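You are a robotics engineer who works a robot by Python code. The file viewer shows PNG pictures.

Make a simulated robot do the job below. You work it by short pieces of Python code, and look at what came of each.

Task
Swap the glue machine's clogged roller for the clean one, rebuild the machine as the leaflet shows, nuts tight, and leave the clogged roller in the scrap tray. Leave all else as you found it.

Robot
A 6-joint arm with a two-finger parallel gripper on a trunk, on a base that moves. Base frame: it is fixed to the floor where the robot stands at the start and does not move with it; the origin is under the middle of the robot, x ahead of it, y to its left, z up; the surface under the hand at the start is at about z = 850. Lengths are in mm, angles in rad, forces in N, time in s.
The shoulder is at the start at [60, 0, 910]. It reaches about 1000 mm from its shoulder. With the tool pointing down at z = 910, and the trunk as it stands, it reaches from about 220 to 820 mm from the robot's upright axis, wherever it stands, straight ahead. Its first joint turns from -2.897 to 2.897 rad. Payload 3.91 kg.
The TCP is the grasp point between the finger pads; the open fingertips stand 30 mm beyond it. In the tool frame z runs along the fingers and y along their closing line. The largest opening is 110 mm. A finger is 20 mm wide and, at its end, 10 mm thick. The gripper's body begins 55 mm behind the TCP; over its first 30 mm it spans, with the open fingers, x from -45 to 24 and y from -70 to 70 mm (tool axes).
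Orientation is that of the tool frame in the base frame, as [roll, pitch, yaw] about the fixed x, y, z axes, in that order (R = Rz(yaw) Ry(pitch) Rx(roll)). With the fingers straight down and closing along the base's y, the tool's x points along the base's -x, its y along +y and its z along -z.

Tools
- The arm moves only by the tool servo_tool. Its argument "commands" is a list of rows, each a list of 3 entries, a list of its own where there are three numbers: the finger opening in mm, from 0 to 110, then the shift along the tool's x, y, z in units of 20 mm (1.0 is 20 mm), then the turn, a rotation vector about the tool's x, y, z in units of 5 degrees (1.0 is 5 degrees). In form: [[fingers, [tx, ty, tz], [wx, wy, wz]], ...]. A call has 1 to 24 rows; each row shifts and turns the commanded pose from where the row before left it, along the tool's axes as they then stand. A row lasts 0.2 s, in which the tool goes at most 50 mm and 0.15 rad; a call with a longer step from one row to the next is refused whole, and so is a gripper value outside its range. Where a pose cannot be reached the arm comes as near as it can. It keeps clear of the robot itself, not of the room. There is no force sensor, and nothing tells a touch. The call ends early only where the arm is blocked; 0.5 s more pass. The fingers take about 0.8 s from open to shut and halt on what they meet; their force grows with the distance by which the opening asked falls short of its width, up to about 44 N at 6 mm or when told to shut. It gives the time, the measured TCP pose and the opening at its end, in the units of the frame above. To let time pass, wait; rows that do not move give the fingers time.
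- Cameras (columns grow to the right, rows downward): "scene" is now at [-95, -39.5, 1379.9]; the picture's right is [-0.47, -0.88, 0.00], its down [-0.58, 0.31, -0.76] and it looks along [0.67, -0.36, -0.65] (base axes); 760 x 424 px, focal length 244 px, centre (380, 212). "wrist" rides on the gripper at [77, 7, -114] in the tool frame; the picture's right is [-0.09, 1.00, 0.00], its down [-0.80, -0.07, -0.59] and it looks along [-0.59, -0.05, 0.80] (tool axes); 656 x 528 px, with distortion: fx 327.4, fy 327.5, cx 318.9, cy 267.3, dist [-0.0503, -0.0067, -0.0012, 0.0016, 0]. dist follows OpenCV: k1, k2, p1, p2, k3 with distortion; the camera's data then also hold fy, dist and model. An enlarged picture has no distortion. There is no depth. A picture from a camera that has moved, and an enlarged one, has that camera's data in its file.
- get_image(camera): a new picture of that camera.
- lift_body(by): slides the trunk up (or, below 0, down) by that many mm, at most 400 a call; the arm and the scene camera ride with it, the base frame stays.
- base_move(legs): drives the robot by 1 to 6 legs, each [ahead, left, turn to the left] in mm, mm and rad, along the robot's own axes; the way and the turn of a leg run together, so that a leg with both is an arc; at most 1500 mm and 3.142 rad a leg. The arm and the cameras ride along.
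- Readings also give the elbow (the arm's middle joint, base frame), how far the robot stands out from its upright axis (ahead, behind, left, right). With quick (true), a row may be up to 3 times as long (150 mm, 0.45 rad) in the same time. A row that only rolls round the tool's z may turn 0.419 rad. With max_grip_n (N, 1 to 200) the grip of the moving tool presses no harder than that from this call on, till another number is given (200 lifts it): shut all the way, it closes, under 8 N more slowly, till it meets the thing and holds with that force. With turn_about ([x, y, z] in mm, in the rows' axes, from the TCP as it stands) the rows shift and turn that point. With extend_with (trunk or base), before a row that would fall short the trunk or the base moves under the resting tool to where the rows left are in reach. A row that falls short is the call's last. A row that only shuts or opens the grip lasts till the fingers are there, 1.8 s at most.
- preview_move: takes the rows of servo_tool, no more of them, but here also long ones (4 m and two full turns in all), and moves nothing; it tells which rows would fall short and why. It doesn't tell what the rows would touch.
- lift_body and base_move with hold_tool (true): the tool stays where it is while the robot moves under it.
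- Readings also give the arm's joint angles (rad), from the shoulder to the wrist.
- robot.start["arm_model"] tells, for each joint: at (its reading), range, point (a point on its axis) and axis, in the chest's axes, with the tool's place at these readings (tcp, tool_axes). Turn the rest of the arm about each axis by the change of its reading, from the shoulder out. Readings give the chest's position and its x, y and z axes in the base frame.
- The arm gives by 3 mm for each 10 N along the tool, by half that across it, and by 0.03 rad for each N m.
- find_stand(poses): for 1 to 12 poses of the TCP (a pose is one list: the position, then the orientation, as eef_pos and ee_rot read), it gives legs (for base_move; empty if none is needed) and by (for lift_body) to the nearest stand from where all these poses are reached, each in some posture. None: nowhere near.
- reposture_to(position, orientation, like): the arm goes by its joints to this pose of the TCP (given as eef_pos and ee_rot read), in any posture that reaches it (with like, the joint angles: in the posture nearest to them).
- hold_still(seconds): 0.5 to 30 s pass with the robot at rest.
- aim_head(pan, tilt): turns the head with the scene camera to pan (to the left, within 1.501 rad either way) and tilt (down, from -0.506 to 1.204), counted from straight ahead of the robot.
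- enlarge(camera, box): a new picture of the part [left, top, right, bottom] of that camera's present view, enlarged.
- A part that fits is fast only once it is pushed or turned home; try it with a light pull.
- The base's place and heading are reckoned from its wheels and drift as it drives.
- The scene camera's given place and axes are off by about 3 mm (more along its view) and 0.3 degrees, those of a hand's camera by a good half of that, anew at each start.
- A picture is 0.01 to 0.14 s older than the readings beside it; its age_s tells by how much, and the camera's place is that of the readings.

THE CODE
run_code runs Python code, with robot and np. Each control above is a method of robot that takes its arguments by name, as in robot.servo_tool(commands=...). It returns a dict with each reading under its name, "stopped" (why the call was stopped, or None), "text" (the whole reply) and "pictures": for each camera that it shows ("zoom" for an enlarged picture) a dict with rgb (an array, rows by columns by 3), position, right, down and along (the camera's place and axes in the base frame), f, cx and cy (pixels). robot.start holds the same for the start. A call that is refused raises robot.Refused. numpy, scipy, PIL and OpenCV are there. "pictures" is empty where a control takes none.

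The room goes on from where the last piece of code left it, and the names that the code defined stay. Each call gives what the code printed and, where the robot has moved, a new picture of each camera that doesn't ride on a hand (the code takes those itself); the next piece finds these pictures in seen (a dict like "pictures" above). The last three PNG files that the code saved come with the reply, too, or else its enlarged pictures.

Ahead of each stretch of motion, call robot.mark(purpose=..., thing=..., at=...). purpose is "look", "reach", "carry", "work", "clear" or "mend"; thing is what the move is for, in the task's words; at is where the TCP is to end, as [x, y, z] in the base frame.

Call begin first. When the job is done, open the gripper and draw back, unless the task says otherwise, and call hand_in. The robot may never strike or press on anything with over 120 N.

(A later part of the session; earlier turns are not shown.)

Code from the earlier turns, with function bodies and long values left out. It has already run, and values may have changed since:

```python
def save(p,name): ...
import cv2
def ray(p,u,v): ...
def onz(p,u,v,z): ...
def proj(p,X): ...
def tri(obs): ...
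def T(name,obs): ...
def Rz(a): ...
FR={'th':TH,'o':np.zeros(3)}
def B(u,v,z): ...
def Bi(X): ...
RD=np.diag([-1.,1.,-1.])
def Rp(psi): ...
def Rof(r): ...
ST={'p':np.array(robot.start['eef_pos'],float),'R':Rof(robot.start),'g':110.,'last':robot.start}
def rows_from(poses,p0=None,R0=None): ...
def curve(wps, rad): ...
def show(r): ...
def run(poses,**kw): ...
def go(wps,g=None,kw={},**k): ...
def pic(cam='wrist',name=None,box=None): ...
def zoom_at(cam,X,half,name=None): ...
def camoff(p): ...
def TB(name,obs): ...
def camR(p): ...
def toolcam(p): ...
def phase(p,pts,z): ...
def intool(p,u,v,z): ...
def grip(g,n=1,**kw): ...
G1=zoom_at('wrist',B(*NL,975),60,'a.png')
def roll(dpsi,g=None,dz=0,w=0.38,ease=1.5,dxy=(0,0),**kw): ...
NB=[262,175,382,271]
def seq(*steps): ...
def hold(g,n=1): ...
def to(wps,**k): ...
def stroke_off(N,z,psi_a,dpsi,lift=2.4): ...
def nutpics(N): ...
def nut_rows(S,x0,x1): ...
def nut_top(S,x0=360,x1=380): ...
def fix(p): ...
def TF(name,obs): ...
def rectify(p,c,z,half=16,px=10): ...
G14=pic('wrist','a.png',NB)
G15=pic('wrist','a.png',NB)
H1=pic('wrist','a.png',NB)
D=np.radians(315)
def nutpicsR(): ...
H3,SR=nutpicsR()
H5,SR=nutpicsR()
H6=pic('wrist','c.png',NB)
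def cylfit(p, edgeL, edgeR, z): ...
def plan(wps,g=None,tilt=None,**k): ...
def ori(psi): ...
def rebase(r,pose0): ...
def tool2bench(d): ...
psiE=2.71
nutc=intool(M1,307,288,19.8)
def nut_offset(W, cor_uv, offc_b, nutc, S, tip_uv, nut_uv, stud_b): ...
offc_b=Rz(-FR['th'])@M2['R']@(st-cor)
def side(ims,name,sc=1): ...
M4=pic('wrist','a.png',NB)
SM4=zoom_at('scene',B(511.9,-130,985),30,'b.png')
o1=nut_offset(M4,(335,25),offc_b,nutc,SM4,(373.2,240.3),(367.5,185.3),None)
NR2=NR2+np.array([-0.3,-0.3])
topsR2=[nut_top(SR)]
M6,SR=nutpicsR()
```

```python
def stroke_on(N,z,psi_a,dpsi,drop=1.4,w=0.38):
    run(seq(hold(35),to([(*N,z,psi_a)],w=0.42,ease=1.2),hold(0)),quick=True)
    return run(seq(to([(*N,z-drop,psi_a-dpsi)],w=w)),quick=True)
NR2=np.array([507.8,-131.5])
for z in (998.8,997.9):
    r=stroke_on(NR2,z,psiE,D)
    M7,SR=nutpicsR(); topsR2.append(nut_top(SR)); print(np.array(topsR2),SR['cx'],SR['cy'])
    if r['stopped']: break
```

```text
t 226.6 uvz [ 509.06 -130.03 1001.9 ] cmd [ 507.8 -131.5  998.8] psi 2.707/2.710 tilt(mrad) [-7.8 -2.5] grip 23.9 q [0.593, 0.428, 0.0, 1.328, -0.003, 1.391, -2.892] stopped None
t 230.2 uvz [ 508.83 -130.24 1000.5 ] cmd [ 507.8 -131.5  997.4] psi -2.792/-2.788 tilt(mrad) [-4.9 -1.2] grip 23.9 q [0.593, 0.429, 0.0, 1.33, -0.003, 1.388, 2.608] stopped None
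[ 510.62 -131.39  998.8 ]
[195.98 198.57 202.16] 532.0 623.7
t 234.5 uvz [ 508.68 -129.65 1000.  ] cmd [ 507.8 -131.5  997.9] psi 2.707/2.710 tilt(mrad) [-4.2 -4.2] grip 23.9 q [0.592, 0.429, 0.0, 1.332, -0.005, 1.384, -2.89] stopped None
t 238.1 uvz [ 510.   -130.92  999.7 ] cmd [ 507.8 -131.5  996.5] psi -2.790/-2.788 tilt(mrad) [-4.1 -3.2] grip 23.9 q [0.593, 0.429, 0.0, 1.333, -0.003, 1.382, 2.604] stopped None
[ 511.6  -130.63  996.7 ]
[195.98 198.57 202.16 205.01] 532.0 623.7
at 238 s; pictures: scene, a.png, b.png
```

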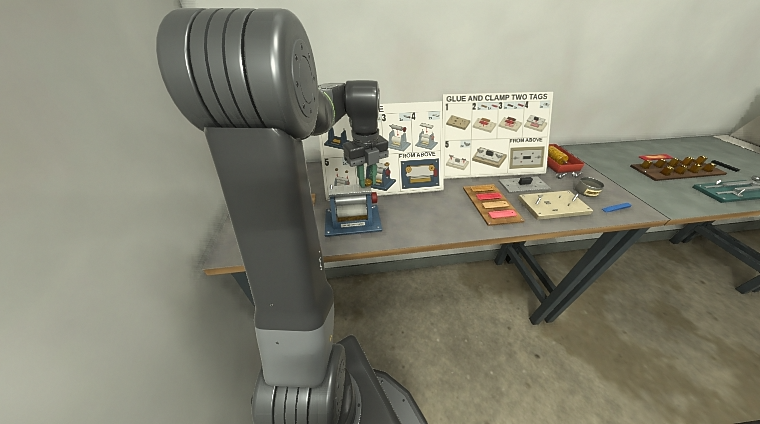

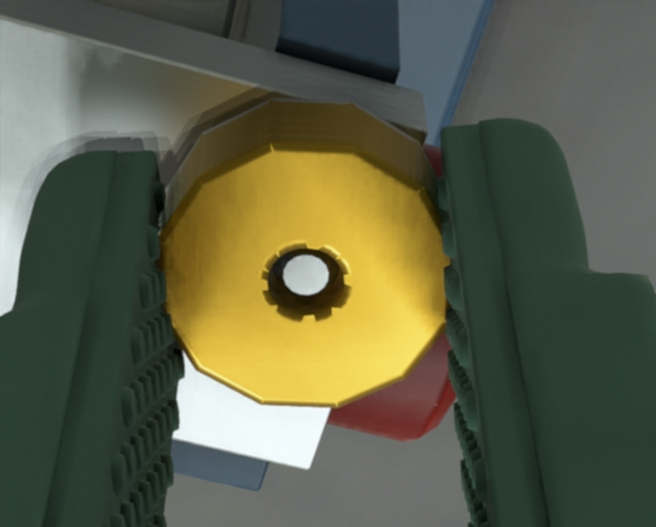

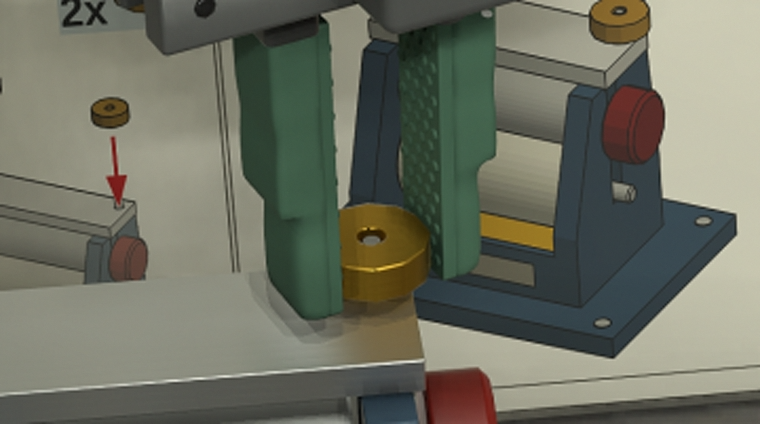

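```python
NR2=np.array([508.3,-131.6])
r=stroke_on(NR2,996.7,psiE,D,drop=1.1,w=0.33)
M8,SR=nutpicsR(); topsR2.append(nut_top(SR)); print(np.array(topsR2),SR['cx'],SR['cy'])
```

```text
t 242.0 uvz [ 509.03 -129.71  998.4 ] cmd [ 508.3 -131.6  996.7] psi 2.710/2.710 tilt(mrad) [-3.2 -4.7] grip 23.9 q [0.592, 0.428, 0.0, 1.335, -0.005, 1.379, -2.892] stopped None
t 246.2 uvz [ 510.31 -131.12  997.4 ] cmd [ 508.3 -131.6  995.6] psi -2.791/-2.788 tilt(mrad) [-4.5 -2.3] grip 23.9 q [0.595, 0.429, 0.0, 1.335, -0.002, 1.381, 2.604] stopped None
[ 510.69 -130.81  996.4 ]
[195.98 198.57 202.16 205.01 208.45] 532.0 623.7
at 246 s; pictures: scene, a.png, b.png
```

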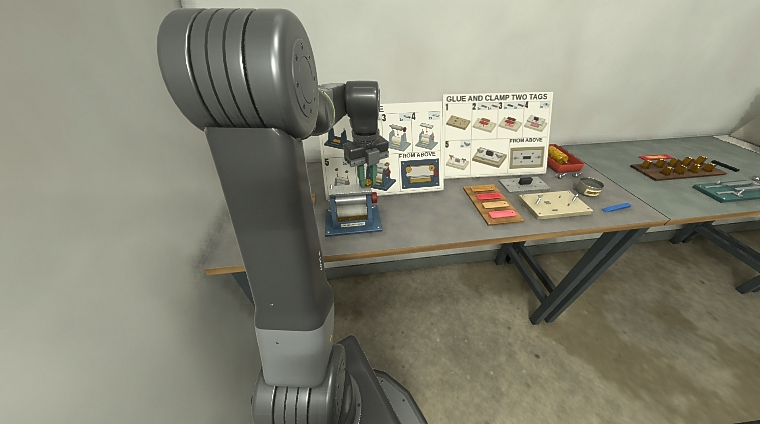

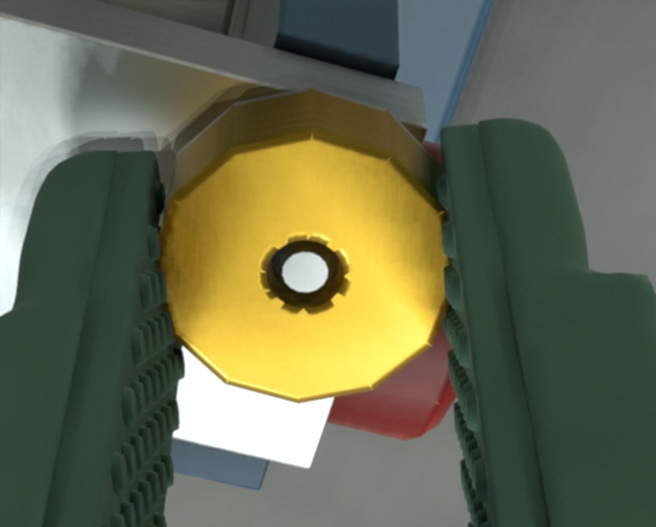

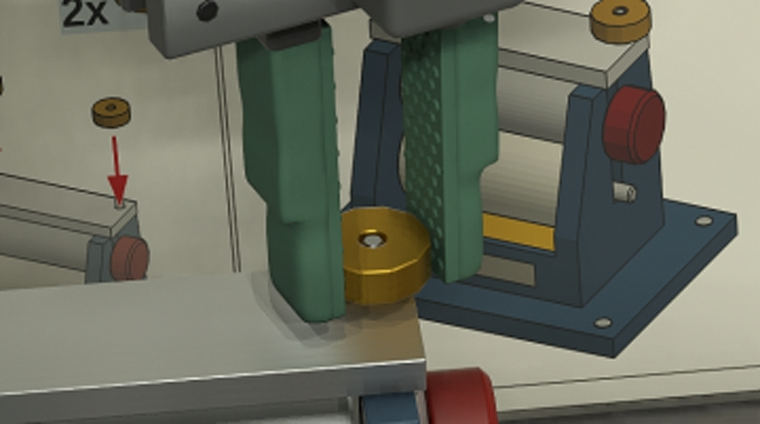

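```python
def nut_phase(G):
    # rotation of the 12-gon in the tool frame, from the outline of its top face (far half)
    c=intool(G,306,276,21.5); im=rectify(G,c,21.5,17,10).astype(float)
    gold=(im[...,0]-im[...,2])/(im[...,0]+im[...,2]+1)
    pts=[]
    for a in np.radians(np.arange(-60,61,1.5)):
        rr=np.arange(100,160,0.5); x=170+rr*np.sin(a); y=170+rr*np.cos(a)
        v=cv2.remap(gold.astype(np.float32),x[None].astype(np.float32),y[None].astype(np.float32),cv2.INTER_LINEAR)[0]
        g=cv2.remap((im[...,1]-im[...,2]).astype(np.float32),x[None].astype(np.float32),y[None].astype(np.float32),cv2.INTER_LINEAR)[0]
        i=np.argmin(np.gradient(g)); pts.append((a,rr[i]))
    a,rr=np.array(pts).T
    A=np.c_[np.ones_like(a),np.cos(a),np.sin(a),np.cos(12*a),np.sin(12*a)]
    s=np.linalg.lstsq(A,rr,rcond=None)[0]
    return np.degrees(np.arctan2(s[4],s[3])/12)
def psi_lag(r):
    M=Rz(-FR['th'])@Rof(r)@RD.T; return (np.arctan2(M[1,0],M[0,0])-ST['psi']+np.pi)%(2*np.pi)-np.pi
print([round(nut_phase(x),1) for x in (M6,M7,M8,H6,H1,G1)])
r=run(seq(hold(35),to([(*NR2,995.4,psiE)],w=0.42,ease=1.2),hold(0)),quick=True)
Q=[pic('wrist',None,NB)]; print(nut_phase(Q[0]))
for k in range(5):
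    r=run(seq(to([(*NR2,995.4-0.1*(k+1),ST['psi']-np.radians(36))],w=0.14,ease=1)))
    Q.append(pic('wrist',None,NB)); print(k,'lag',psi_lag(r),'phase',nut_phase(Q[-1]))
    if r['stopped'] or psi_lag(r)>0.012 or r['grip_width']>24.3 or abs((nut_phase(Q[-1])-nut_phase(Q[0])+15)%30-15)>4: break
save(Q[0],'c.png'); M9,SR=nutpicsR(); print(nut_top(SR))
```

```text
[np.float64(8.7), np.float64(7.9), np.float64(-8.9), np.float64(8.7), np.float64(12.5), np.float64(8.1)]
t 250.3 uvz [ 508.75 -130.06  996.4 ] cmd [ 508.3 -131.6  995.4] psi 2.711/2.710 tilt(mrad) [-2.4 -2.8] grip 23.9 q [0.592, 0.429, 0.0, 1.34, -0.005, 1.374, -2.894] stopped None
6.995128111978156
t 251.9 uvz [ 510.53 -129.38  997.8 ] cmd [ 508.3 -131.6  995.3] psi 2.079/2.082 tilt(mrad) [-2.9  1.8] grip 23.9 q [0.593, 0.429, 0.0, 1.337, -0.002, 1.377, -2.264] stopped None
0 lag -0.002700453717595863 phase 6.519286150061097
t 253.4 uvz [ 510.59 -129.03  997.  ] cmd [ 508.3 -131.6  995.2] psi 1.450/1.453 tilt(mrad) [-3.8 -1.6] grip 23.9 q [0.592, 0.431, 0.0, 1.335, -0.002, 1.377, -1.634] stopped None
1 lag -0.0033819229996376876 phase 6.668160202794718
t 254.8 uvz [ 513.34 -129.56  996.7 ] cmd [ 508.3 -131.6  995.1] psi 0.821/0.825 tilt(mrad) [-2.5 -1.8] grip 23.9 q [0.59, 0.431, 0.0, 1.335, -0.003, 1.375, -1.007] stopped None
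2 lag -0.004063392281678624 phase 6.115000473340502
t 256.6 uvz [ 511.86 -131.42  996.  ] cmd [ 508.3 -131.6  995. ] psi 0.192/0.197 tilt(mrad) [-1.9 -1. ] grip 23.9 q [0.593, 0.431, 0.0, 1.337, -0.002, 1.372, -0.379] stopped None
3 lag -0.004930168743306318 phase 6.878509002993416
t 258.0 uvz [ 512.19 -131.93  996.2 ] cmd [ 508.3 -131.6  994.9] psi -0.432/-0.432 tilt(mrad) [ 6.6 -4.8] grip 23.9 q [0.593, 0.428, 0.0, 1.34, -0.005, 1.365, 0.246] stopped None
4 lag -0.0006116380253478049 phase 6.621988715249608
[ 512.05 -130.49  994.9 ]
210.49668887633186
at 258 s; pictures: scene, c.png, a.png, b.png
```

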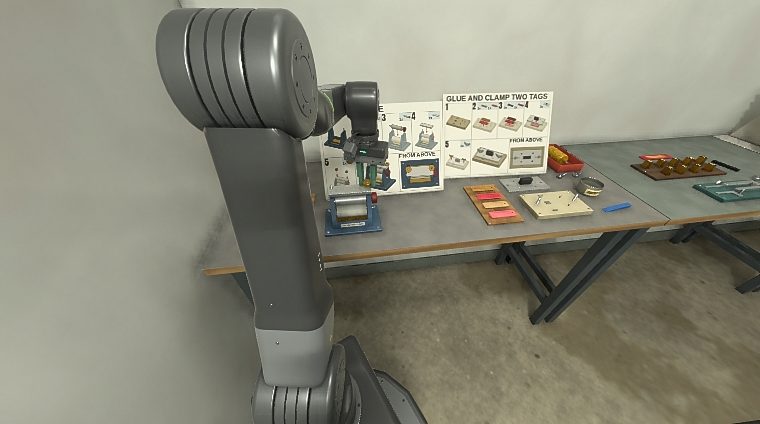

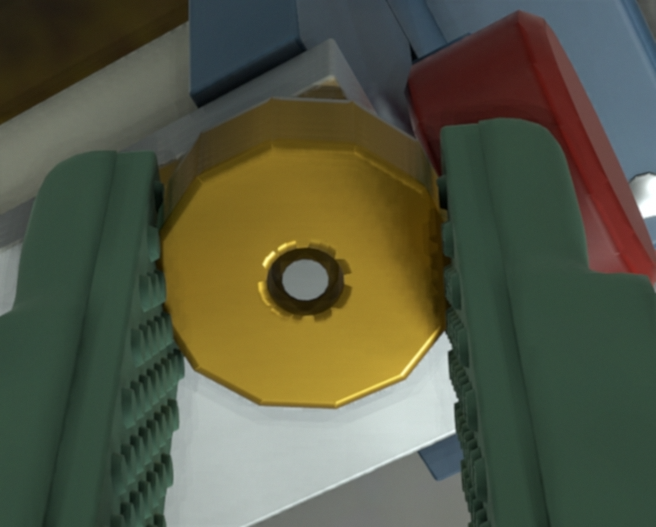

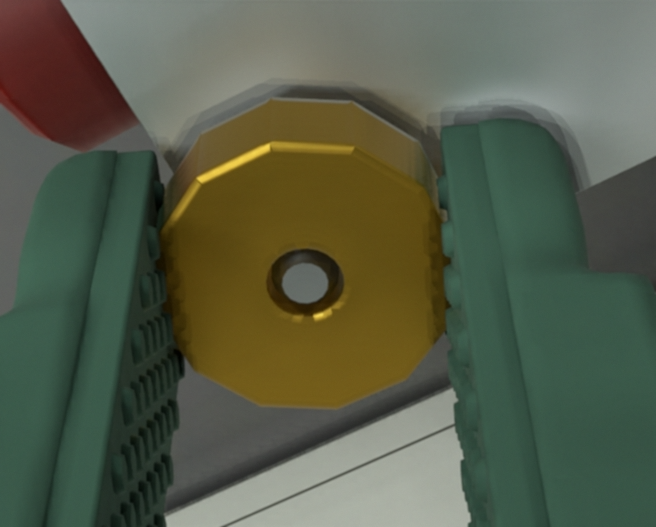

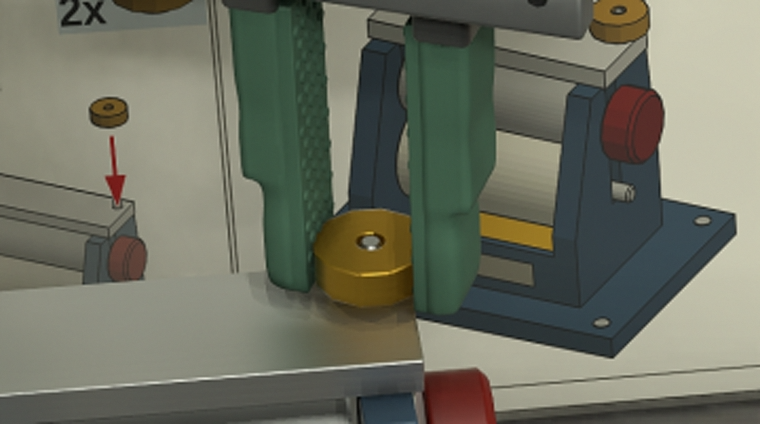

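```python
def tighten(N,z,n,step=20,ph0=None,lagmax=0.02):
    for k in range(n):
        r=run(seq(to([(*N,z,ST['psi']-np.radians(step))],w=0.12,ease=1)))
        Q.append(pic('wrist',None,NB)); ph=nut_phase(Q[-1]); print(k,'lag',round(psi_lag(r),4),'phase',round(ph,1))
        if r['stopped'] or psi_lag(r)>lagmax or r['grip_width']>24.5 or abs((ph-ph0+15)%30-15)>4: break
    return r
r=tighten(NR2,994.9,3,20,6.6)
M10,SR=nutpicsR(); print(nut_top(SR))
```

```text
t 259.2 uvz [ 511.91 -132.27  996.1 ] cmd [ 508.3 -131.6  994.9] psi -0.784/-0.781 tilt(mrad) [ 3.8 -7.5] grip 23.9 q [0.593, 0.429, 0.0, 1.34, -0.007, 1.367, 0.599] stopped None
0 lag -0.0035 phase 6.5
t 260.2 uvz [ 512.8  -131.55  997.  ] cmd [ 508.3 -131.6  994.9] psi -1.129/-1.130 tilt(mrad) [ 2.8 -9.7] grip 23.9 q [0.592, 0.429, 0.0, 1.34, -0.01, 1.367, 0.946] stopped None
1 lag 0.0005 phase 6.5
t 261.4 uvz [ 512.35 -131.53  997.  ] cmd [ 508.3 -131.6  994.9] psi -1.478/-1.479 tilt(mrad) [  0.5 -12. ] grip 23.9 q [0.59, 0.428, 0.0, 1.344, -0.012, 1.365, 1.299] stopped None
2 lag 0.0006 phase 6.9
[ 510.96 -129.39  994.7 ]
Traceback (most recent call last):
  File "code84", line 9, in <module>
    M10,SR=nutpicsR(); print(nut_top(SR))
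                             ~~~~~~~^^^^
  File "code20", line 8, in nut_top
    i,g=nut_rows(S,x0,x1)
        ~~~~~~~~^^^^^^^^^
  File "code20", line 6, in nut_rows
    return idx.min(),gold
           ~~~~~~~^^
ValueError: zero-size array to reduction operation minimum which has no identity
at 261 s; pictures: scene, a.png, b.png
```

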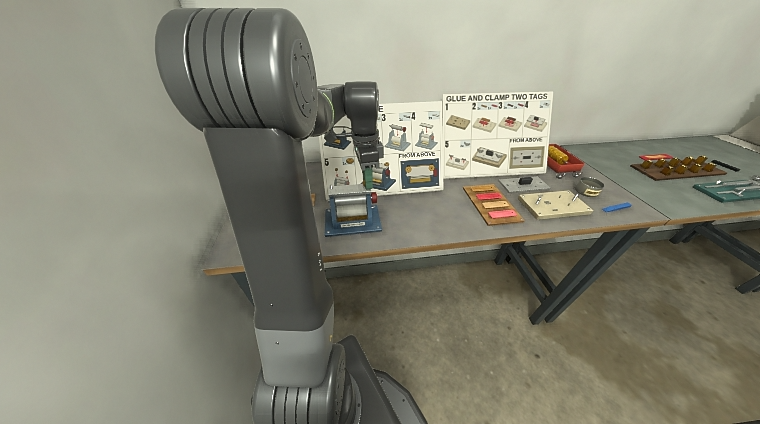

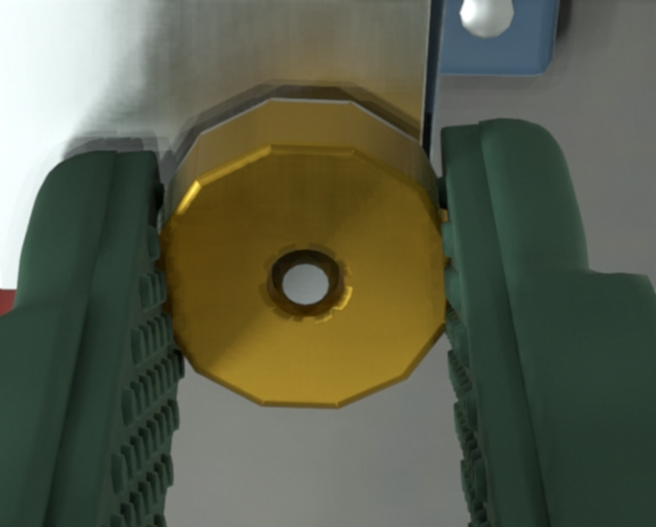

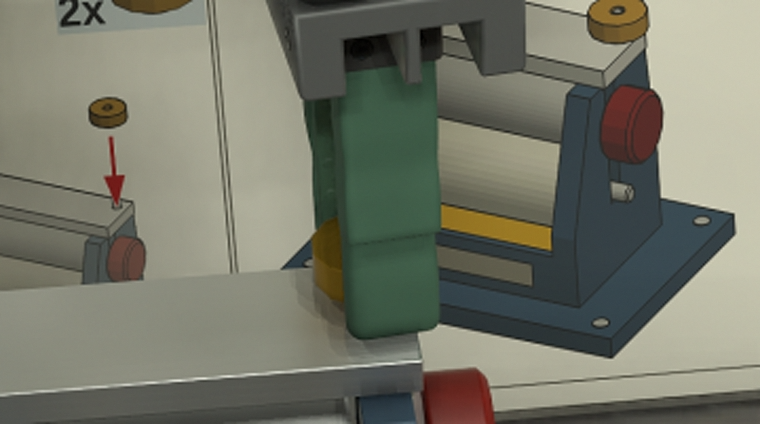

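```python
r=tighten(NR2,994.9,3,25,6.6)
M11,SR=nutpicsR(); print(nut_top(SR))
ims=[]
for p,uv in ((H1,(295,262)),(M8,(305,270)),(M9,(305,280)),(M11,(305,280))):
    c=intool(p,*uv,21.5); a=rectify(p,c,21.5,5,32).astype(float); ims.append((255*(a/a.max())**0.6).astype(np.uint8))
side(ims,'c.png')
```

```text
t 262.7 uvz [ 508.46 -131.39  996.9 ] cmd [ 508.3 -131.6  994.9] psi -1.915/-1.915 tilt(mrad) [-1.5 -9. ] grip 23.9 q [0.592, 0.431, 0.0, 1.34, -0.009, 1.372, 1.731] stopped None
0 lag -0.0001 phase 4.9
t 264.0 uvz [ 507.98 -131.05  996.9 ] cmd [ 508.3 -131.6  994.9] psi -2.346/-2.351 tilt(mrad) [-3.  -8.2] grip 23.9 q [0.592, 0.429, 0.0, 1.342, -0.009, 1.37, 2.164] stopped None
1 lag 0.0053 phase 6.4
t 265.2 uvz [ 510.66 -131.18  996.1 ] cmd [ 508.3 -131.6  994.9] psi -2.780/-2.788 tilt(mrad) [-2.7 -7. ] grip 23.9 q [0.592, 0.428, 0.0, 1.342, -0.007, 1.37, 2.597] stopped None
2 lag 0.0076 phase 9.1
[ 510.85 -129.43  995.  ]
210.61798239168968
at 265 s; pictures: scene, a.png, b.png, c.png
```

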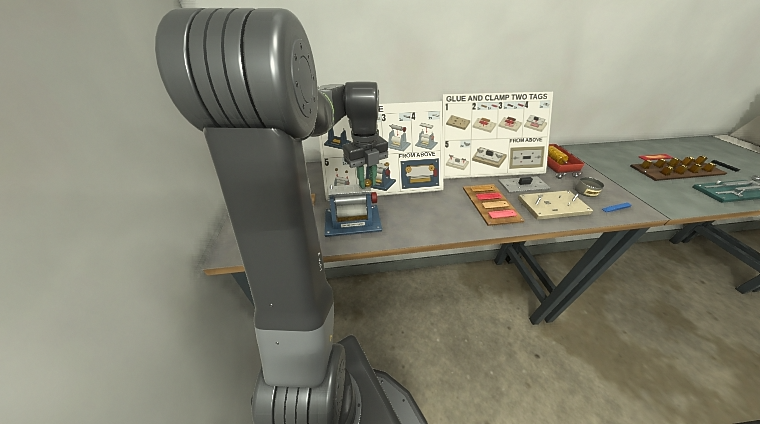

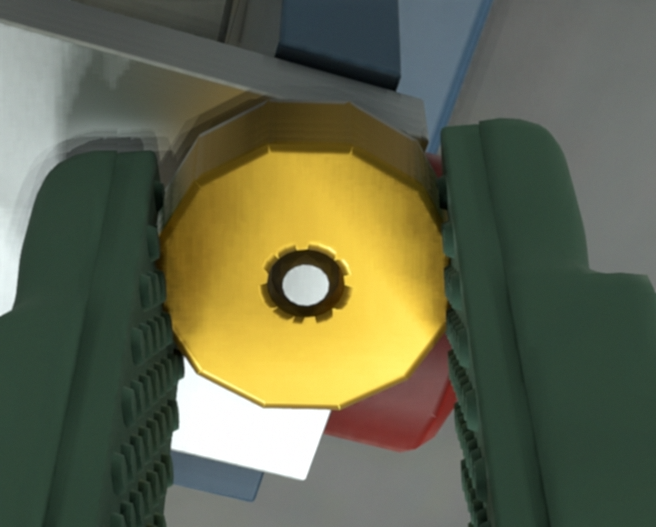

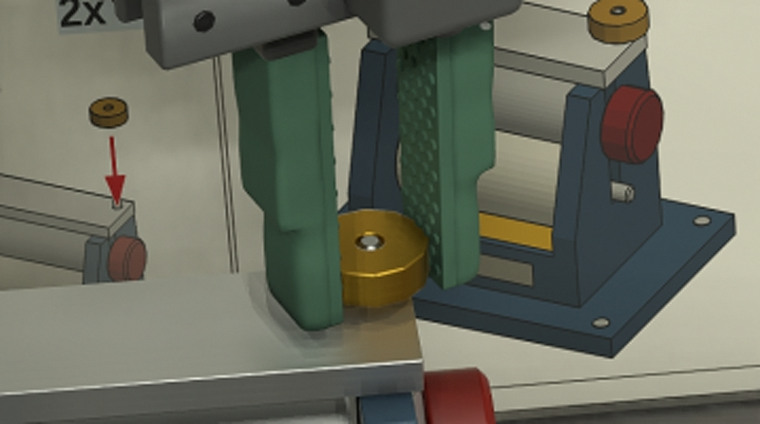

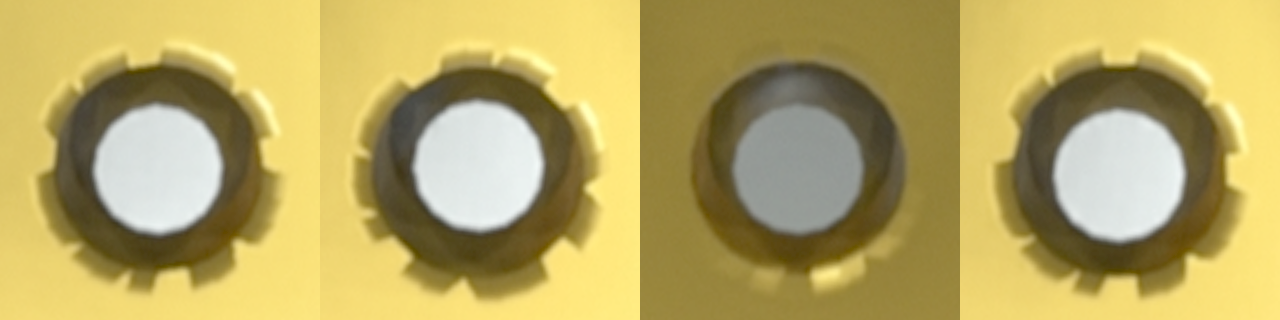

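```python
r=tighten(NR2,994.9,2,10,7.5)
M12,SR=nutpicsR(); print(nut_top(SR))
```

```text
t 266.1 uvz [ 510.58 -131.    996.1 ] cmd [ 508.3 -131.6  994.9] psi -2.952/-2.962 tilt(mrad) [-2.1 -5.1] grip 23.9 q [0.592, 0.429, 0.0, 1.34, -0.007, 1.372, 2.768] stopped None
0 lag 0.0101 phase 9.0
t 267.0 uvz [ 510.59 -130.77  996.1 ] cmd [ 508.3 -131.6  994.9] psi -3.125/-3.137 tilt(mrad) [-3.9 -5.7] grip 23.9 q [0.592, 0.431, 0.0, 1.339, -0.005, 1.375, 2.941] stopped None
1 lag 0.0116 phase 9.3
[ 511.15 -128.83  995.7 ]
210.7041577295216
at 267 s; pictures: scene, a.png, b.png
```

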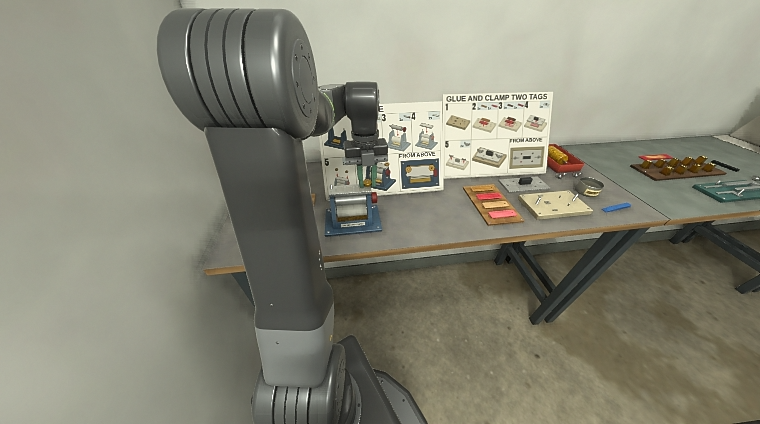

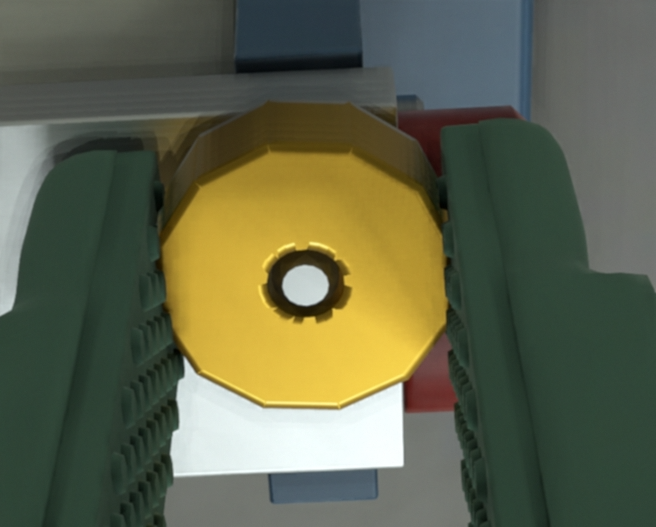

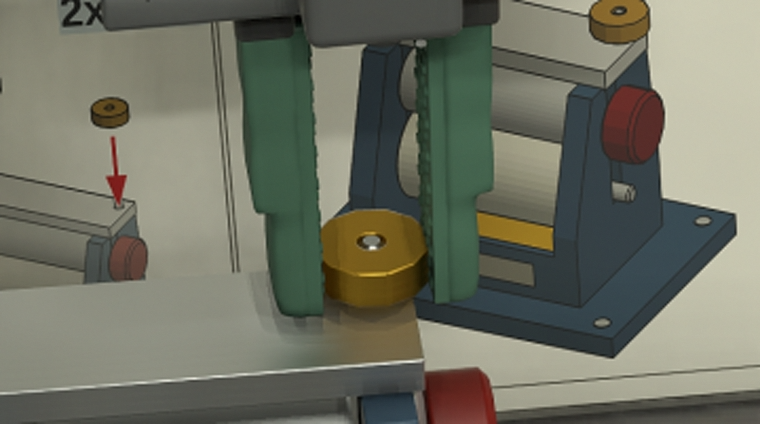

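```python
r=run(seq(hold(35),to([(*NR2,995.2,ST['psi']+np.radians(90.7))],w=0.36,ease=1.2),hold(0)),quick=True)
Q.append(pic('wrist',None,NB)); ph0=nut_phase(Q[-1]); print(ph0,psi_lag(r))
r=tighten(NR2,995.0,4,18,ph0,lagmax=0.02)
M13,SR=nutpicsR()
```

```text
t 269.5 uvz [ 510.06 -130.79  997.6 ] cmd [ 508.3 -131.6  995.2] psi -1.553/-1.554 tilt(mrad) [ 2.7 -7. ] grip 23.9 q [0.592, 0.428, 0.0, 1.339, -0.007, 1.37, 1.37] stopped None
8.2987942191557 0.000635071007005994
t 270.6 uvz [ 510.15 -130.75  997.6 ] cmd [ 508.3 -131.6  995. ] psi -1.845/-1.868 tilt(mrad) [ 1.1 -5.5] grip 23.9 q [0.592, 0.428, 0.0, 1.339, -0.005, 1.372, 1.663] stopped None
0 lag 0.0228 phase 7.5
[ 509.51 -129.16  995.  ]
at 271 s; pictures: scene, a.png, b.png
```

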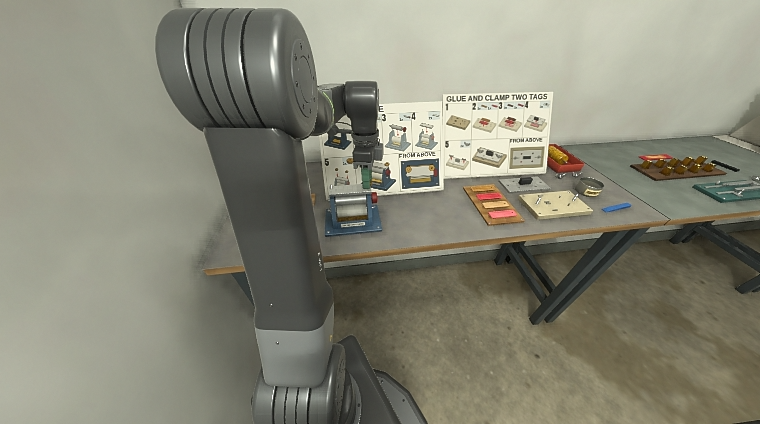

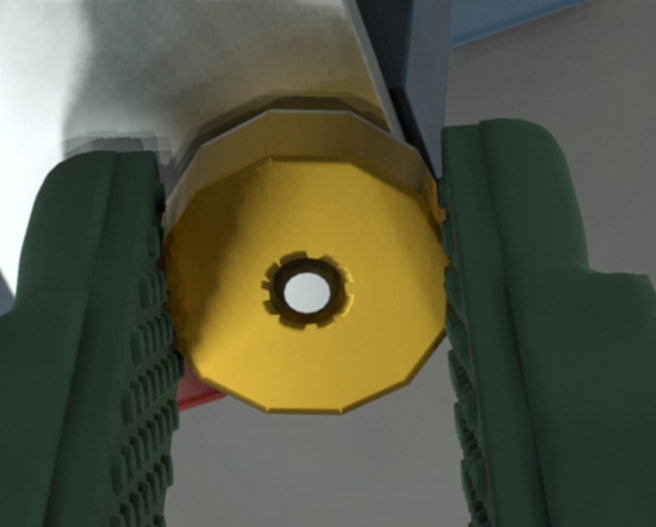

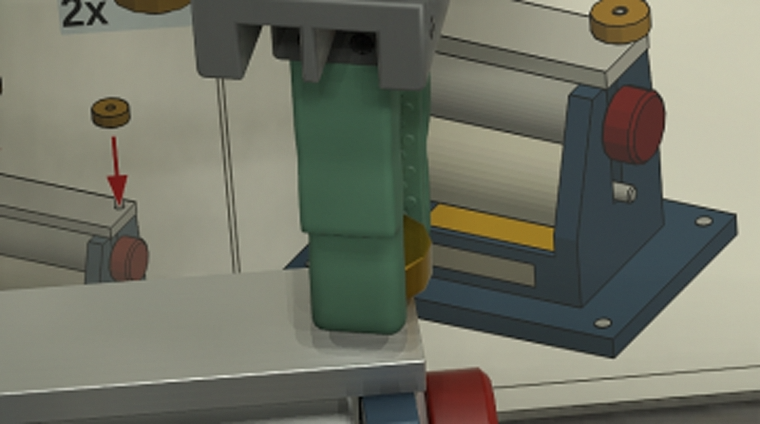

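```python
print(nut_phase(G15),nut_phase(G14),nut_phase(H5),nut_phase(H3))
robot.mark(purpose='clear',thing='right nut',at=list(B(*NR2,1030)))
r=run(seq(hold(38)))
PL2=np.array([469.3,108.6]); psiL=0.497
robot.mark(purpose='reach',thing='left nut',at=list(B(*PL2,883)))
r=run(seq(to([(*NR2,1038,-1.6),(*PL2,1030,0.2),(*PL2,900,psiL)],g=40,v=42,w=0.22,rad=[18,50])),quick=True)
N0=zoom_at('wrist',B(*PL2,862),60,'a.png'); print(Bi(N0['position']-ST['R']@np.array([77,7,-114.])))
SN0=zoom_at('scene',B(511.9,-130,985),30,'b.png'); print(nut_top(SN0),SN0['cx'],SN0['cy'])
```

```text
1.0395672264975113 -0.18474346130082056 -7.698429133058623 -7.911903732737755
t 271.4 uvz [ 509.14 -130.21  996.5 ] cmd [ 508.3 -131.6  995. ] psi -1.868/-1.868 tilt(mrad) [ 1.  -5.5] grip 38.1 q [0.592, 0.428, 0.0, 1.34, -0.005, 1.372, 1.684] stopped None
t 274.6 uvz [472.1 110.4 900.2] cmd [469.3 108.6 900. ] psi 0.491/0.497 tilt(mrad) [-9.2 -2. ] grip 39.8 q [0.049, 0.426, 0.0, 1.644, 0.0, 1.079, -0.134] stopped None
[475.24 111.24 899.5 ]
211.1212813565705 532.0 623.7
at 275 s; pictures: scene, a.png, b.png
```

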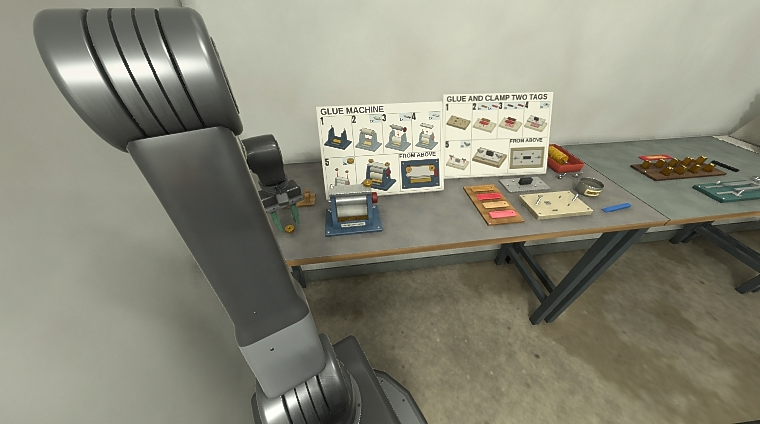

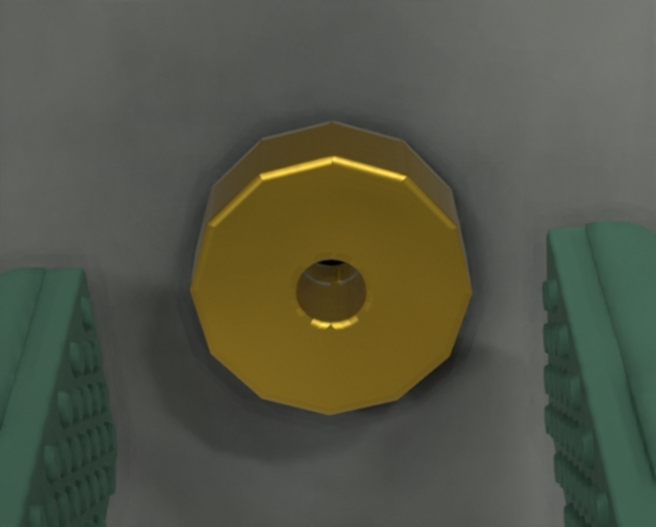

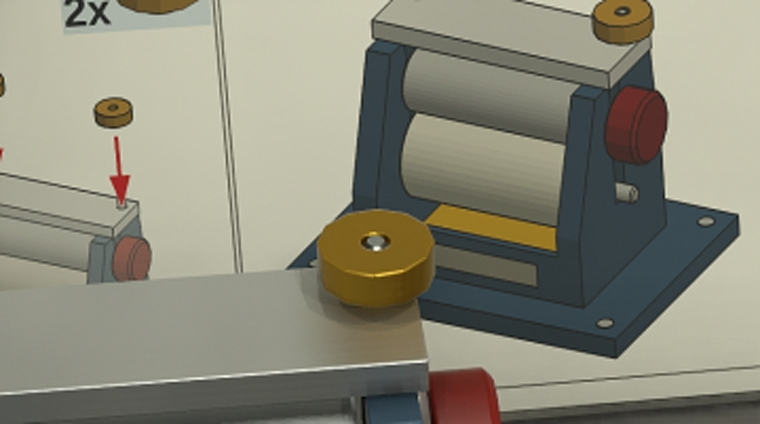

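```python
c=intool(N0,331,290,900-862.6); print(c)
d=tool2bench([c[0],c[1],0]); print(d)
PL2=PL2+d[:2]; psiL=0.53
r=run(seq(to([(*PL2,882.3,psiL)],v=8),hold(0)))
N1=pic('wrist','c.png',NB); print(Bi(N1['position']-ST['R']@np.array([77,7,-114.])),nut_phase(N1))
NL2=np.array([509.3,-28.3]); psiF=2.92
robot.mark(purpose='carry',thing='left nut',at=list(B(512,-27,1002)))
r=run(seq(to([(*PL2,1045,1.7),(*NL2,1048,psiF)],v=40,w=0.2,rad=[60],ease=2)),quick=True)
N2=pic('wrist','a.png',[262,145,382,271]); print(Bi(N2['position']-ST['R']@np.array([77,7,-114.])))
SLB=[304,171,364,205]
SN2=zoom_at('scene',B(512,-27,985),30,'b.png'); print(SN2['cx'],SN2['cy'])
```

```text
[ 2.04  0.74 37.4 ]
[-2.15 -0.32  0.  ]
t 276.1 uvz [468.22 109.78 883.5 ] cmd [467.15 108.28 882.3 ] psi 0.528/0.530 tilt(mrad) [-1.3 -3.8] grip 24.0 q [0.045, 0.443, 0.0, 1.679, -0.003, 1.023, -0.164] stopped None
[470.62 110.02 883.  ] -10.527630322133119
t 279.4 uvz [ 511.63  -25.83 1049.5 ] cmd [ 509.3  -28.3 1048. ] psi 2.918/2.920 tilt(mrad) [-3. -4.] grip 24.0 q [0.37, 0.349, 0.0, 1.293, -0.005, 1.501, -2.88] stopped None
[ 511.92  -26.33 1049.4 ]
988.0 585.7
at 279 s; pictures: scene, c.png, a.png, b.png
```

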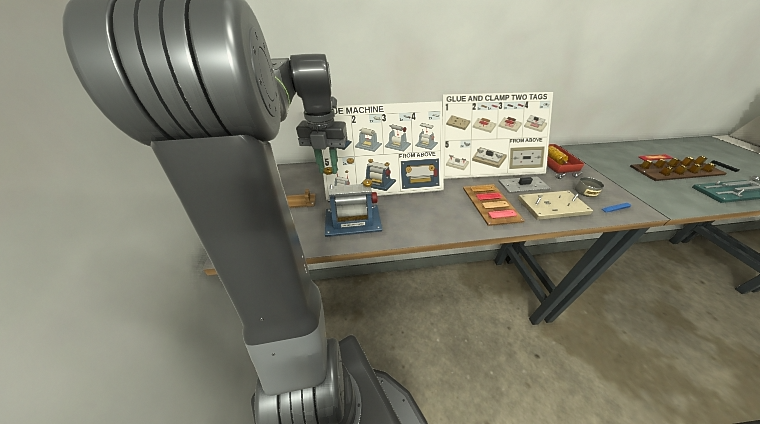

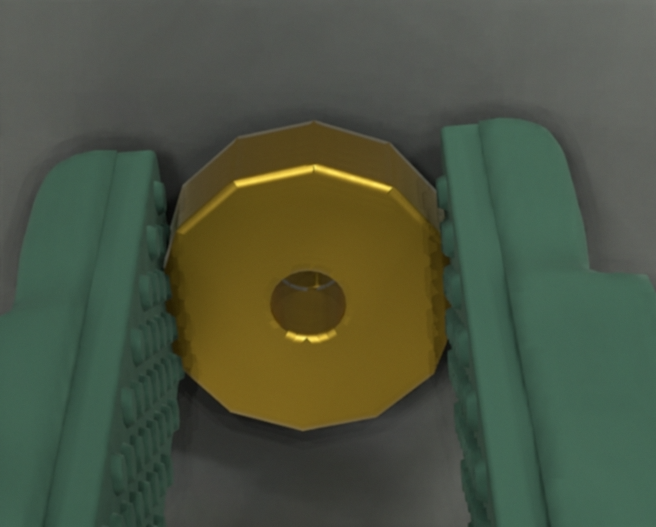

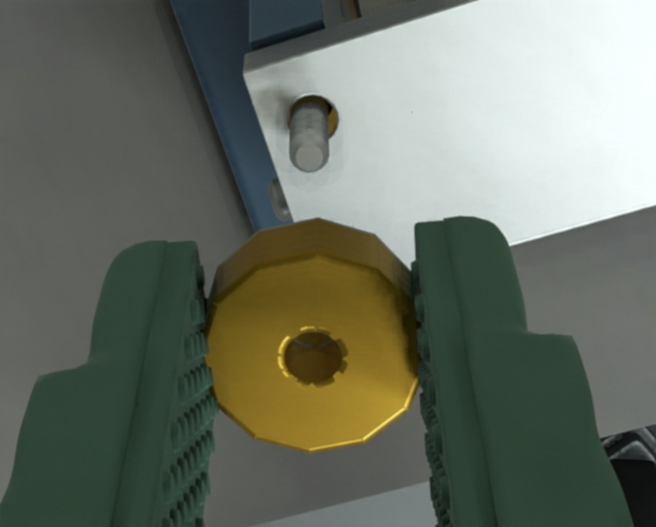

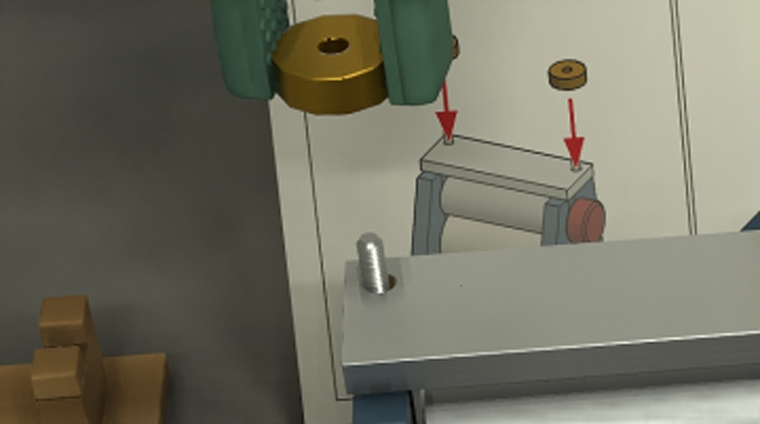

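```python
nutc=intool(N1,308,302.5,20.6); st=intool(N2,309,157,72.1); cor=intool(N2,244,73,84.9); print(nutc,st,cor)
offc_b=Rz(-FR['th'])@N2['R']@(st-cor); print(offc_b,Bi(onz(fix(N2),309,157,977.3)))
d=tool2bench([*(st-nutc)[:2],0]); print(d)
NL2=NL2+d[:2]+np.array([-0.8,0])
r=run(seq(to([(*NL2,1011,psiF)],v=12)))
N3=pic('wrist','a.png',NB); print(Bi(N3['position']-ST['R']@np.array([77,7,-114.])))
SN3=zoom_at('scene',B(512,-27,985),30,'b.png'); print(SN3['cx'],SN3['cy'])
side([SN2['rgb'][210:320,320:430],SN3['rgb'][210:320,320:430],SN3['rgb'][130:240,310:420]],'c.png',4)
```

```text
[-1.34 -0.15 20.6 ] [ 1.88 -0.47 72.1 ] [10.49 -9.34 84.9 ]
[-10.32  -6.69  12.86] [513.17 -26.47 977.3 ]
[ 3.22 -0.4   0.  ]
t 280.7 uvz [ 513.35  -26.49 1012.6 ] cmd [ 511.72  -28.7  1011.  ] psi 2.916/2.920 tilt(mrad) [-4.9 -3.6] grip 24.0 q [0.37, 0.379, 0.0, 1.363, -0.005, 1.403, -2.88] stopped None
[ 514.87  -26.56 1012.  ]
988.0 585.7
at 281 s; pictures: scene, a.png, b.png, c.png
```

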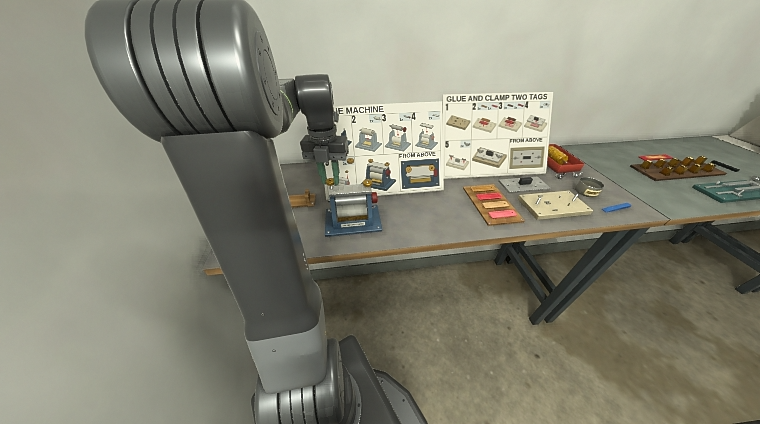

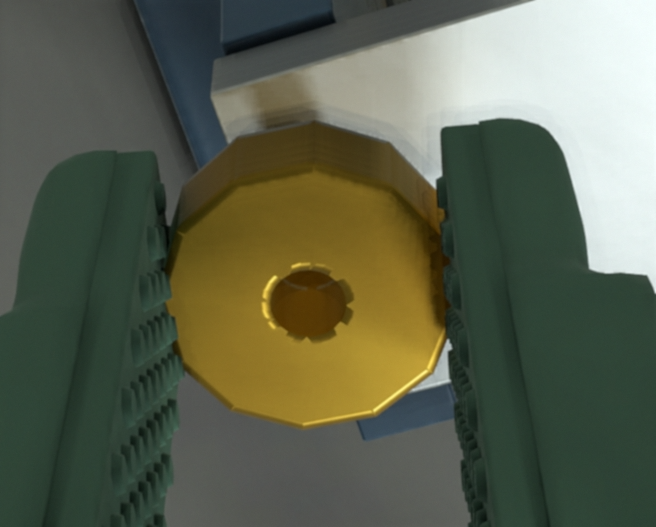

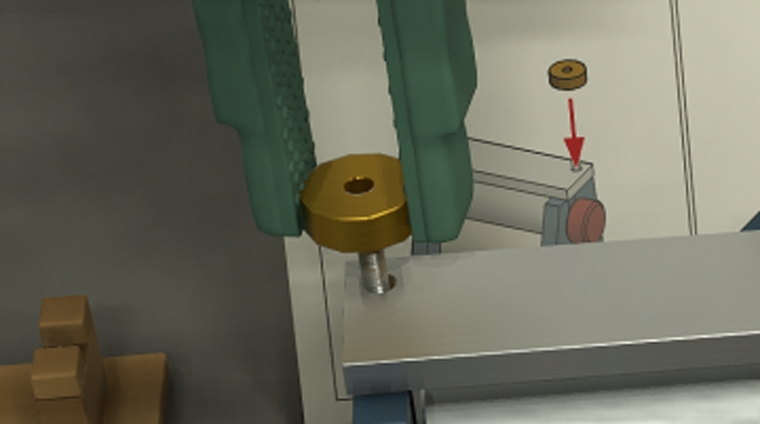

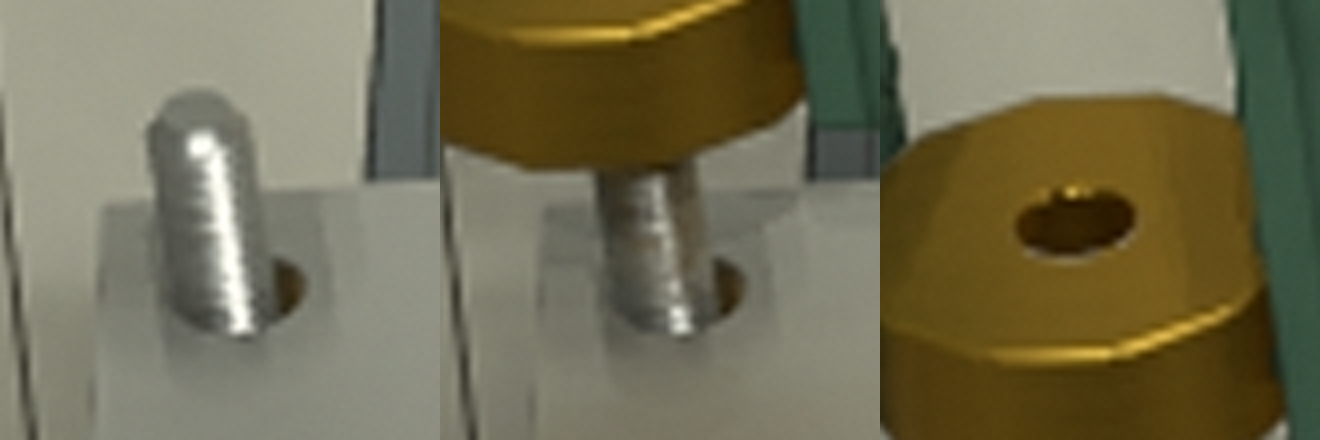

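```python
tipL=(320+198/4+0.2,210+110/4)
print(nut_offset(N3,(210,92),offc_b,nutc,SN3,tipL,(310+196/4,130+222/4),None))
```

```text
(array([ 0.01,  0.21, 14.01]), array([ 0.01,  0.51, 14.06]))
at 281 s; pictures: none, as the robot has not moved
```

```python
NL2=NL2+np.array([0.0,-0.3])
robot.mark(purpose='work',thing='left nut',at=list(B(512,-27,998)))
r=run(seq(to([(*NL2,999.3,psiF)],v=1.8,ease=1)))
def nutpicsL():
    G=pic('wrist','a.png',NB); print(Bi(G['position']-ST['R']@np.array([77,7,-114.])))
    S=zoom_at('scene',B(512,-27,985),30,'b.png'); return G,S
N4,SL=nutpicsL(); topsL=[nut_top(SL)]; print(topsL,SL['cx'],SL['cy'])
```

```text
t 282.5 uvz [ 514.17  -27.12 1002.6 ] cmd [511.72 -29.   999.3 ] psi 2.916/2.920 tilt(mrad) [-2.5 -2.1] grip 24.0 q [0.372, 0.386, 0.0, 1.382, -0.003, 1.375, -2.882] stopped None
[ 514.42  -26.54 1001.8 ]
[np.float64(192.05826921127263)] 988.0 585.7
at 283 s; pictures: scene, a.png, b.png
```

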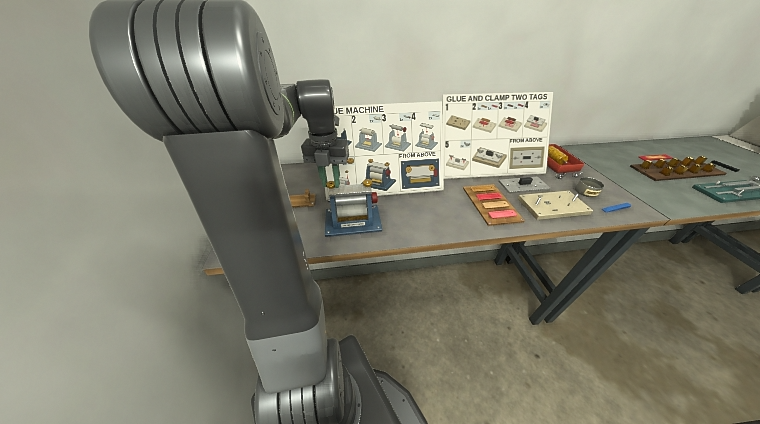

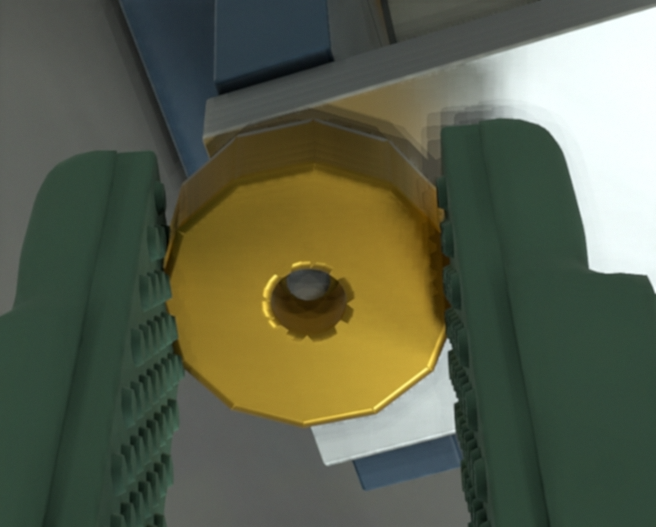

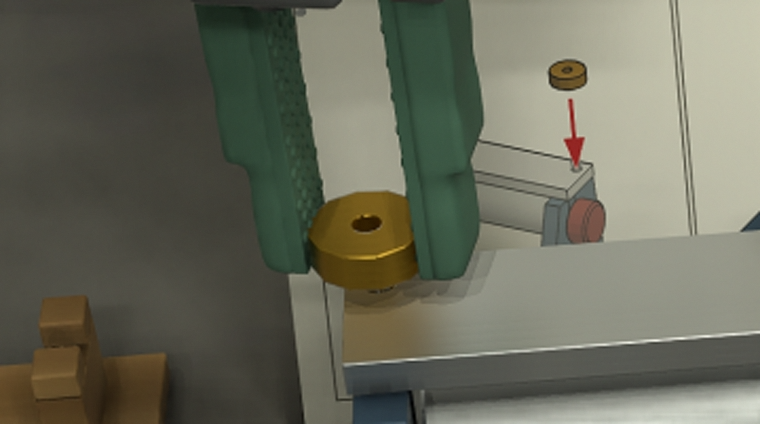

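```python
e=np.array([nutc[0],nutc[1],0]); e0=ST['R']@e
ps=plan([(*NL2,997.8,psiF-D)],w=0.3)
ps=[(p+e0-R@e,R,g_,s) for p,R,g_,s in ps]
NL3=NL2+(Rz(-FR['th'])@e0)[:2]; print(NL3)
r=run(ps,quick=True)
N5,SL=nutpicsL(); topsL.append(nut_top(SL)); print(np.array(topsL),SL['cx'],SL['cy'])
```

```text
[510.44 -28.56]
t 286.9 uvz [ 512.58  -25.74 1002.  ] cmd [511.65 -27.97 997.8 ] psi -2.575/-2.578 tilt(mrad) [-3.1 -2.6] grip 24.0 q [0.37, 0.386, 0.0, 1.384, -0.002, 1.374, 2.611] stopped None
[ 514.41  -24.67 1000.9 ]
[192.06 194.85] 988.0 585.7
at 287 s; pictures: scene, a.png, b.png
```

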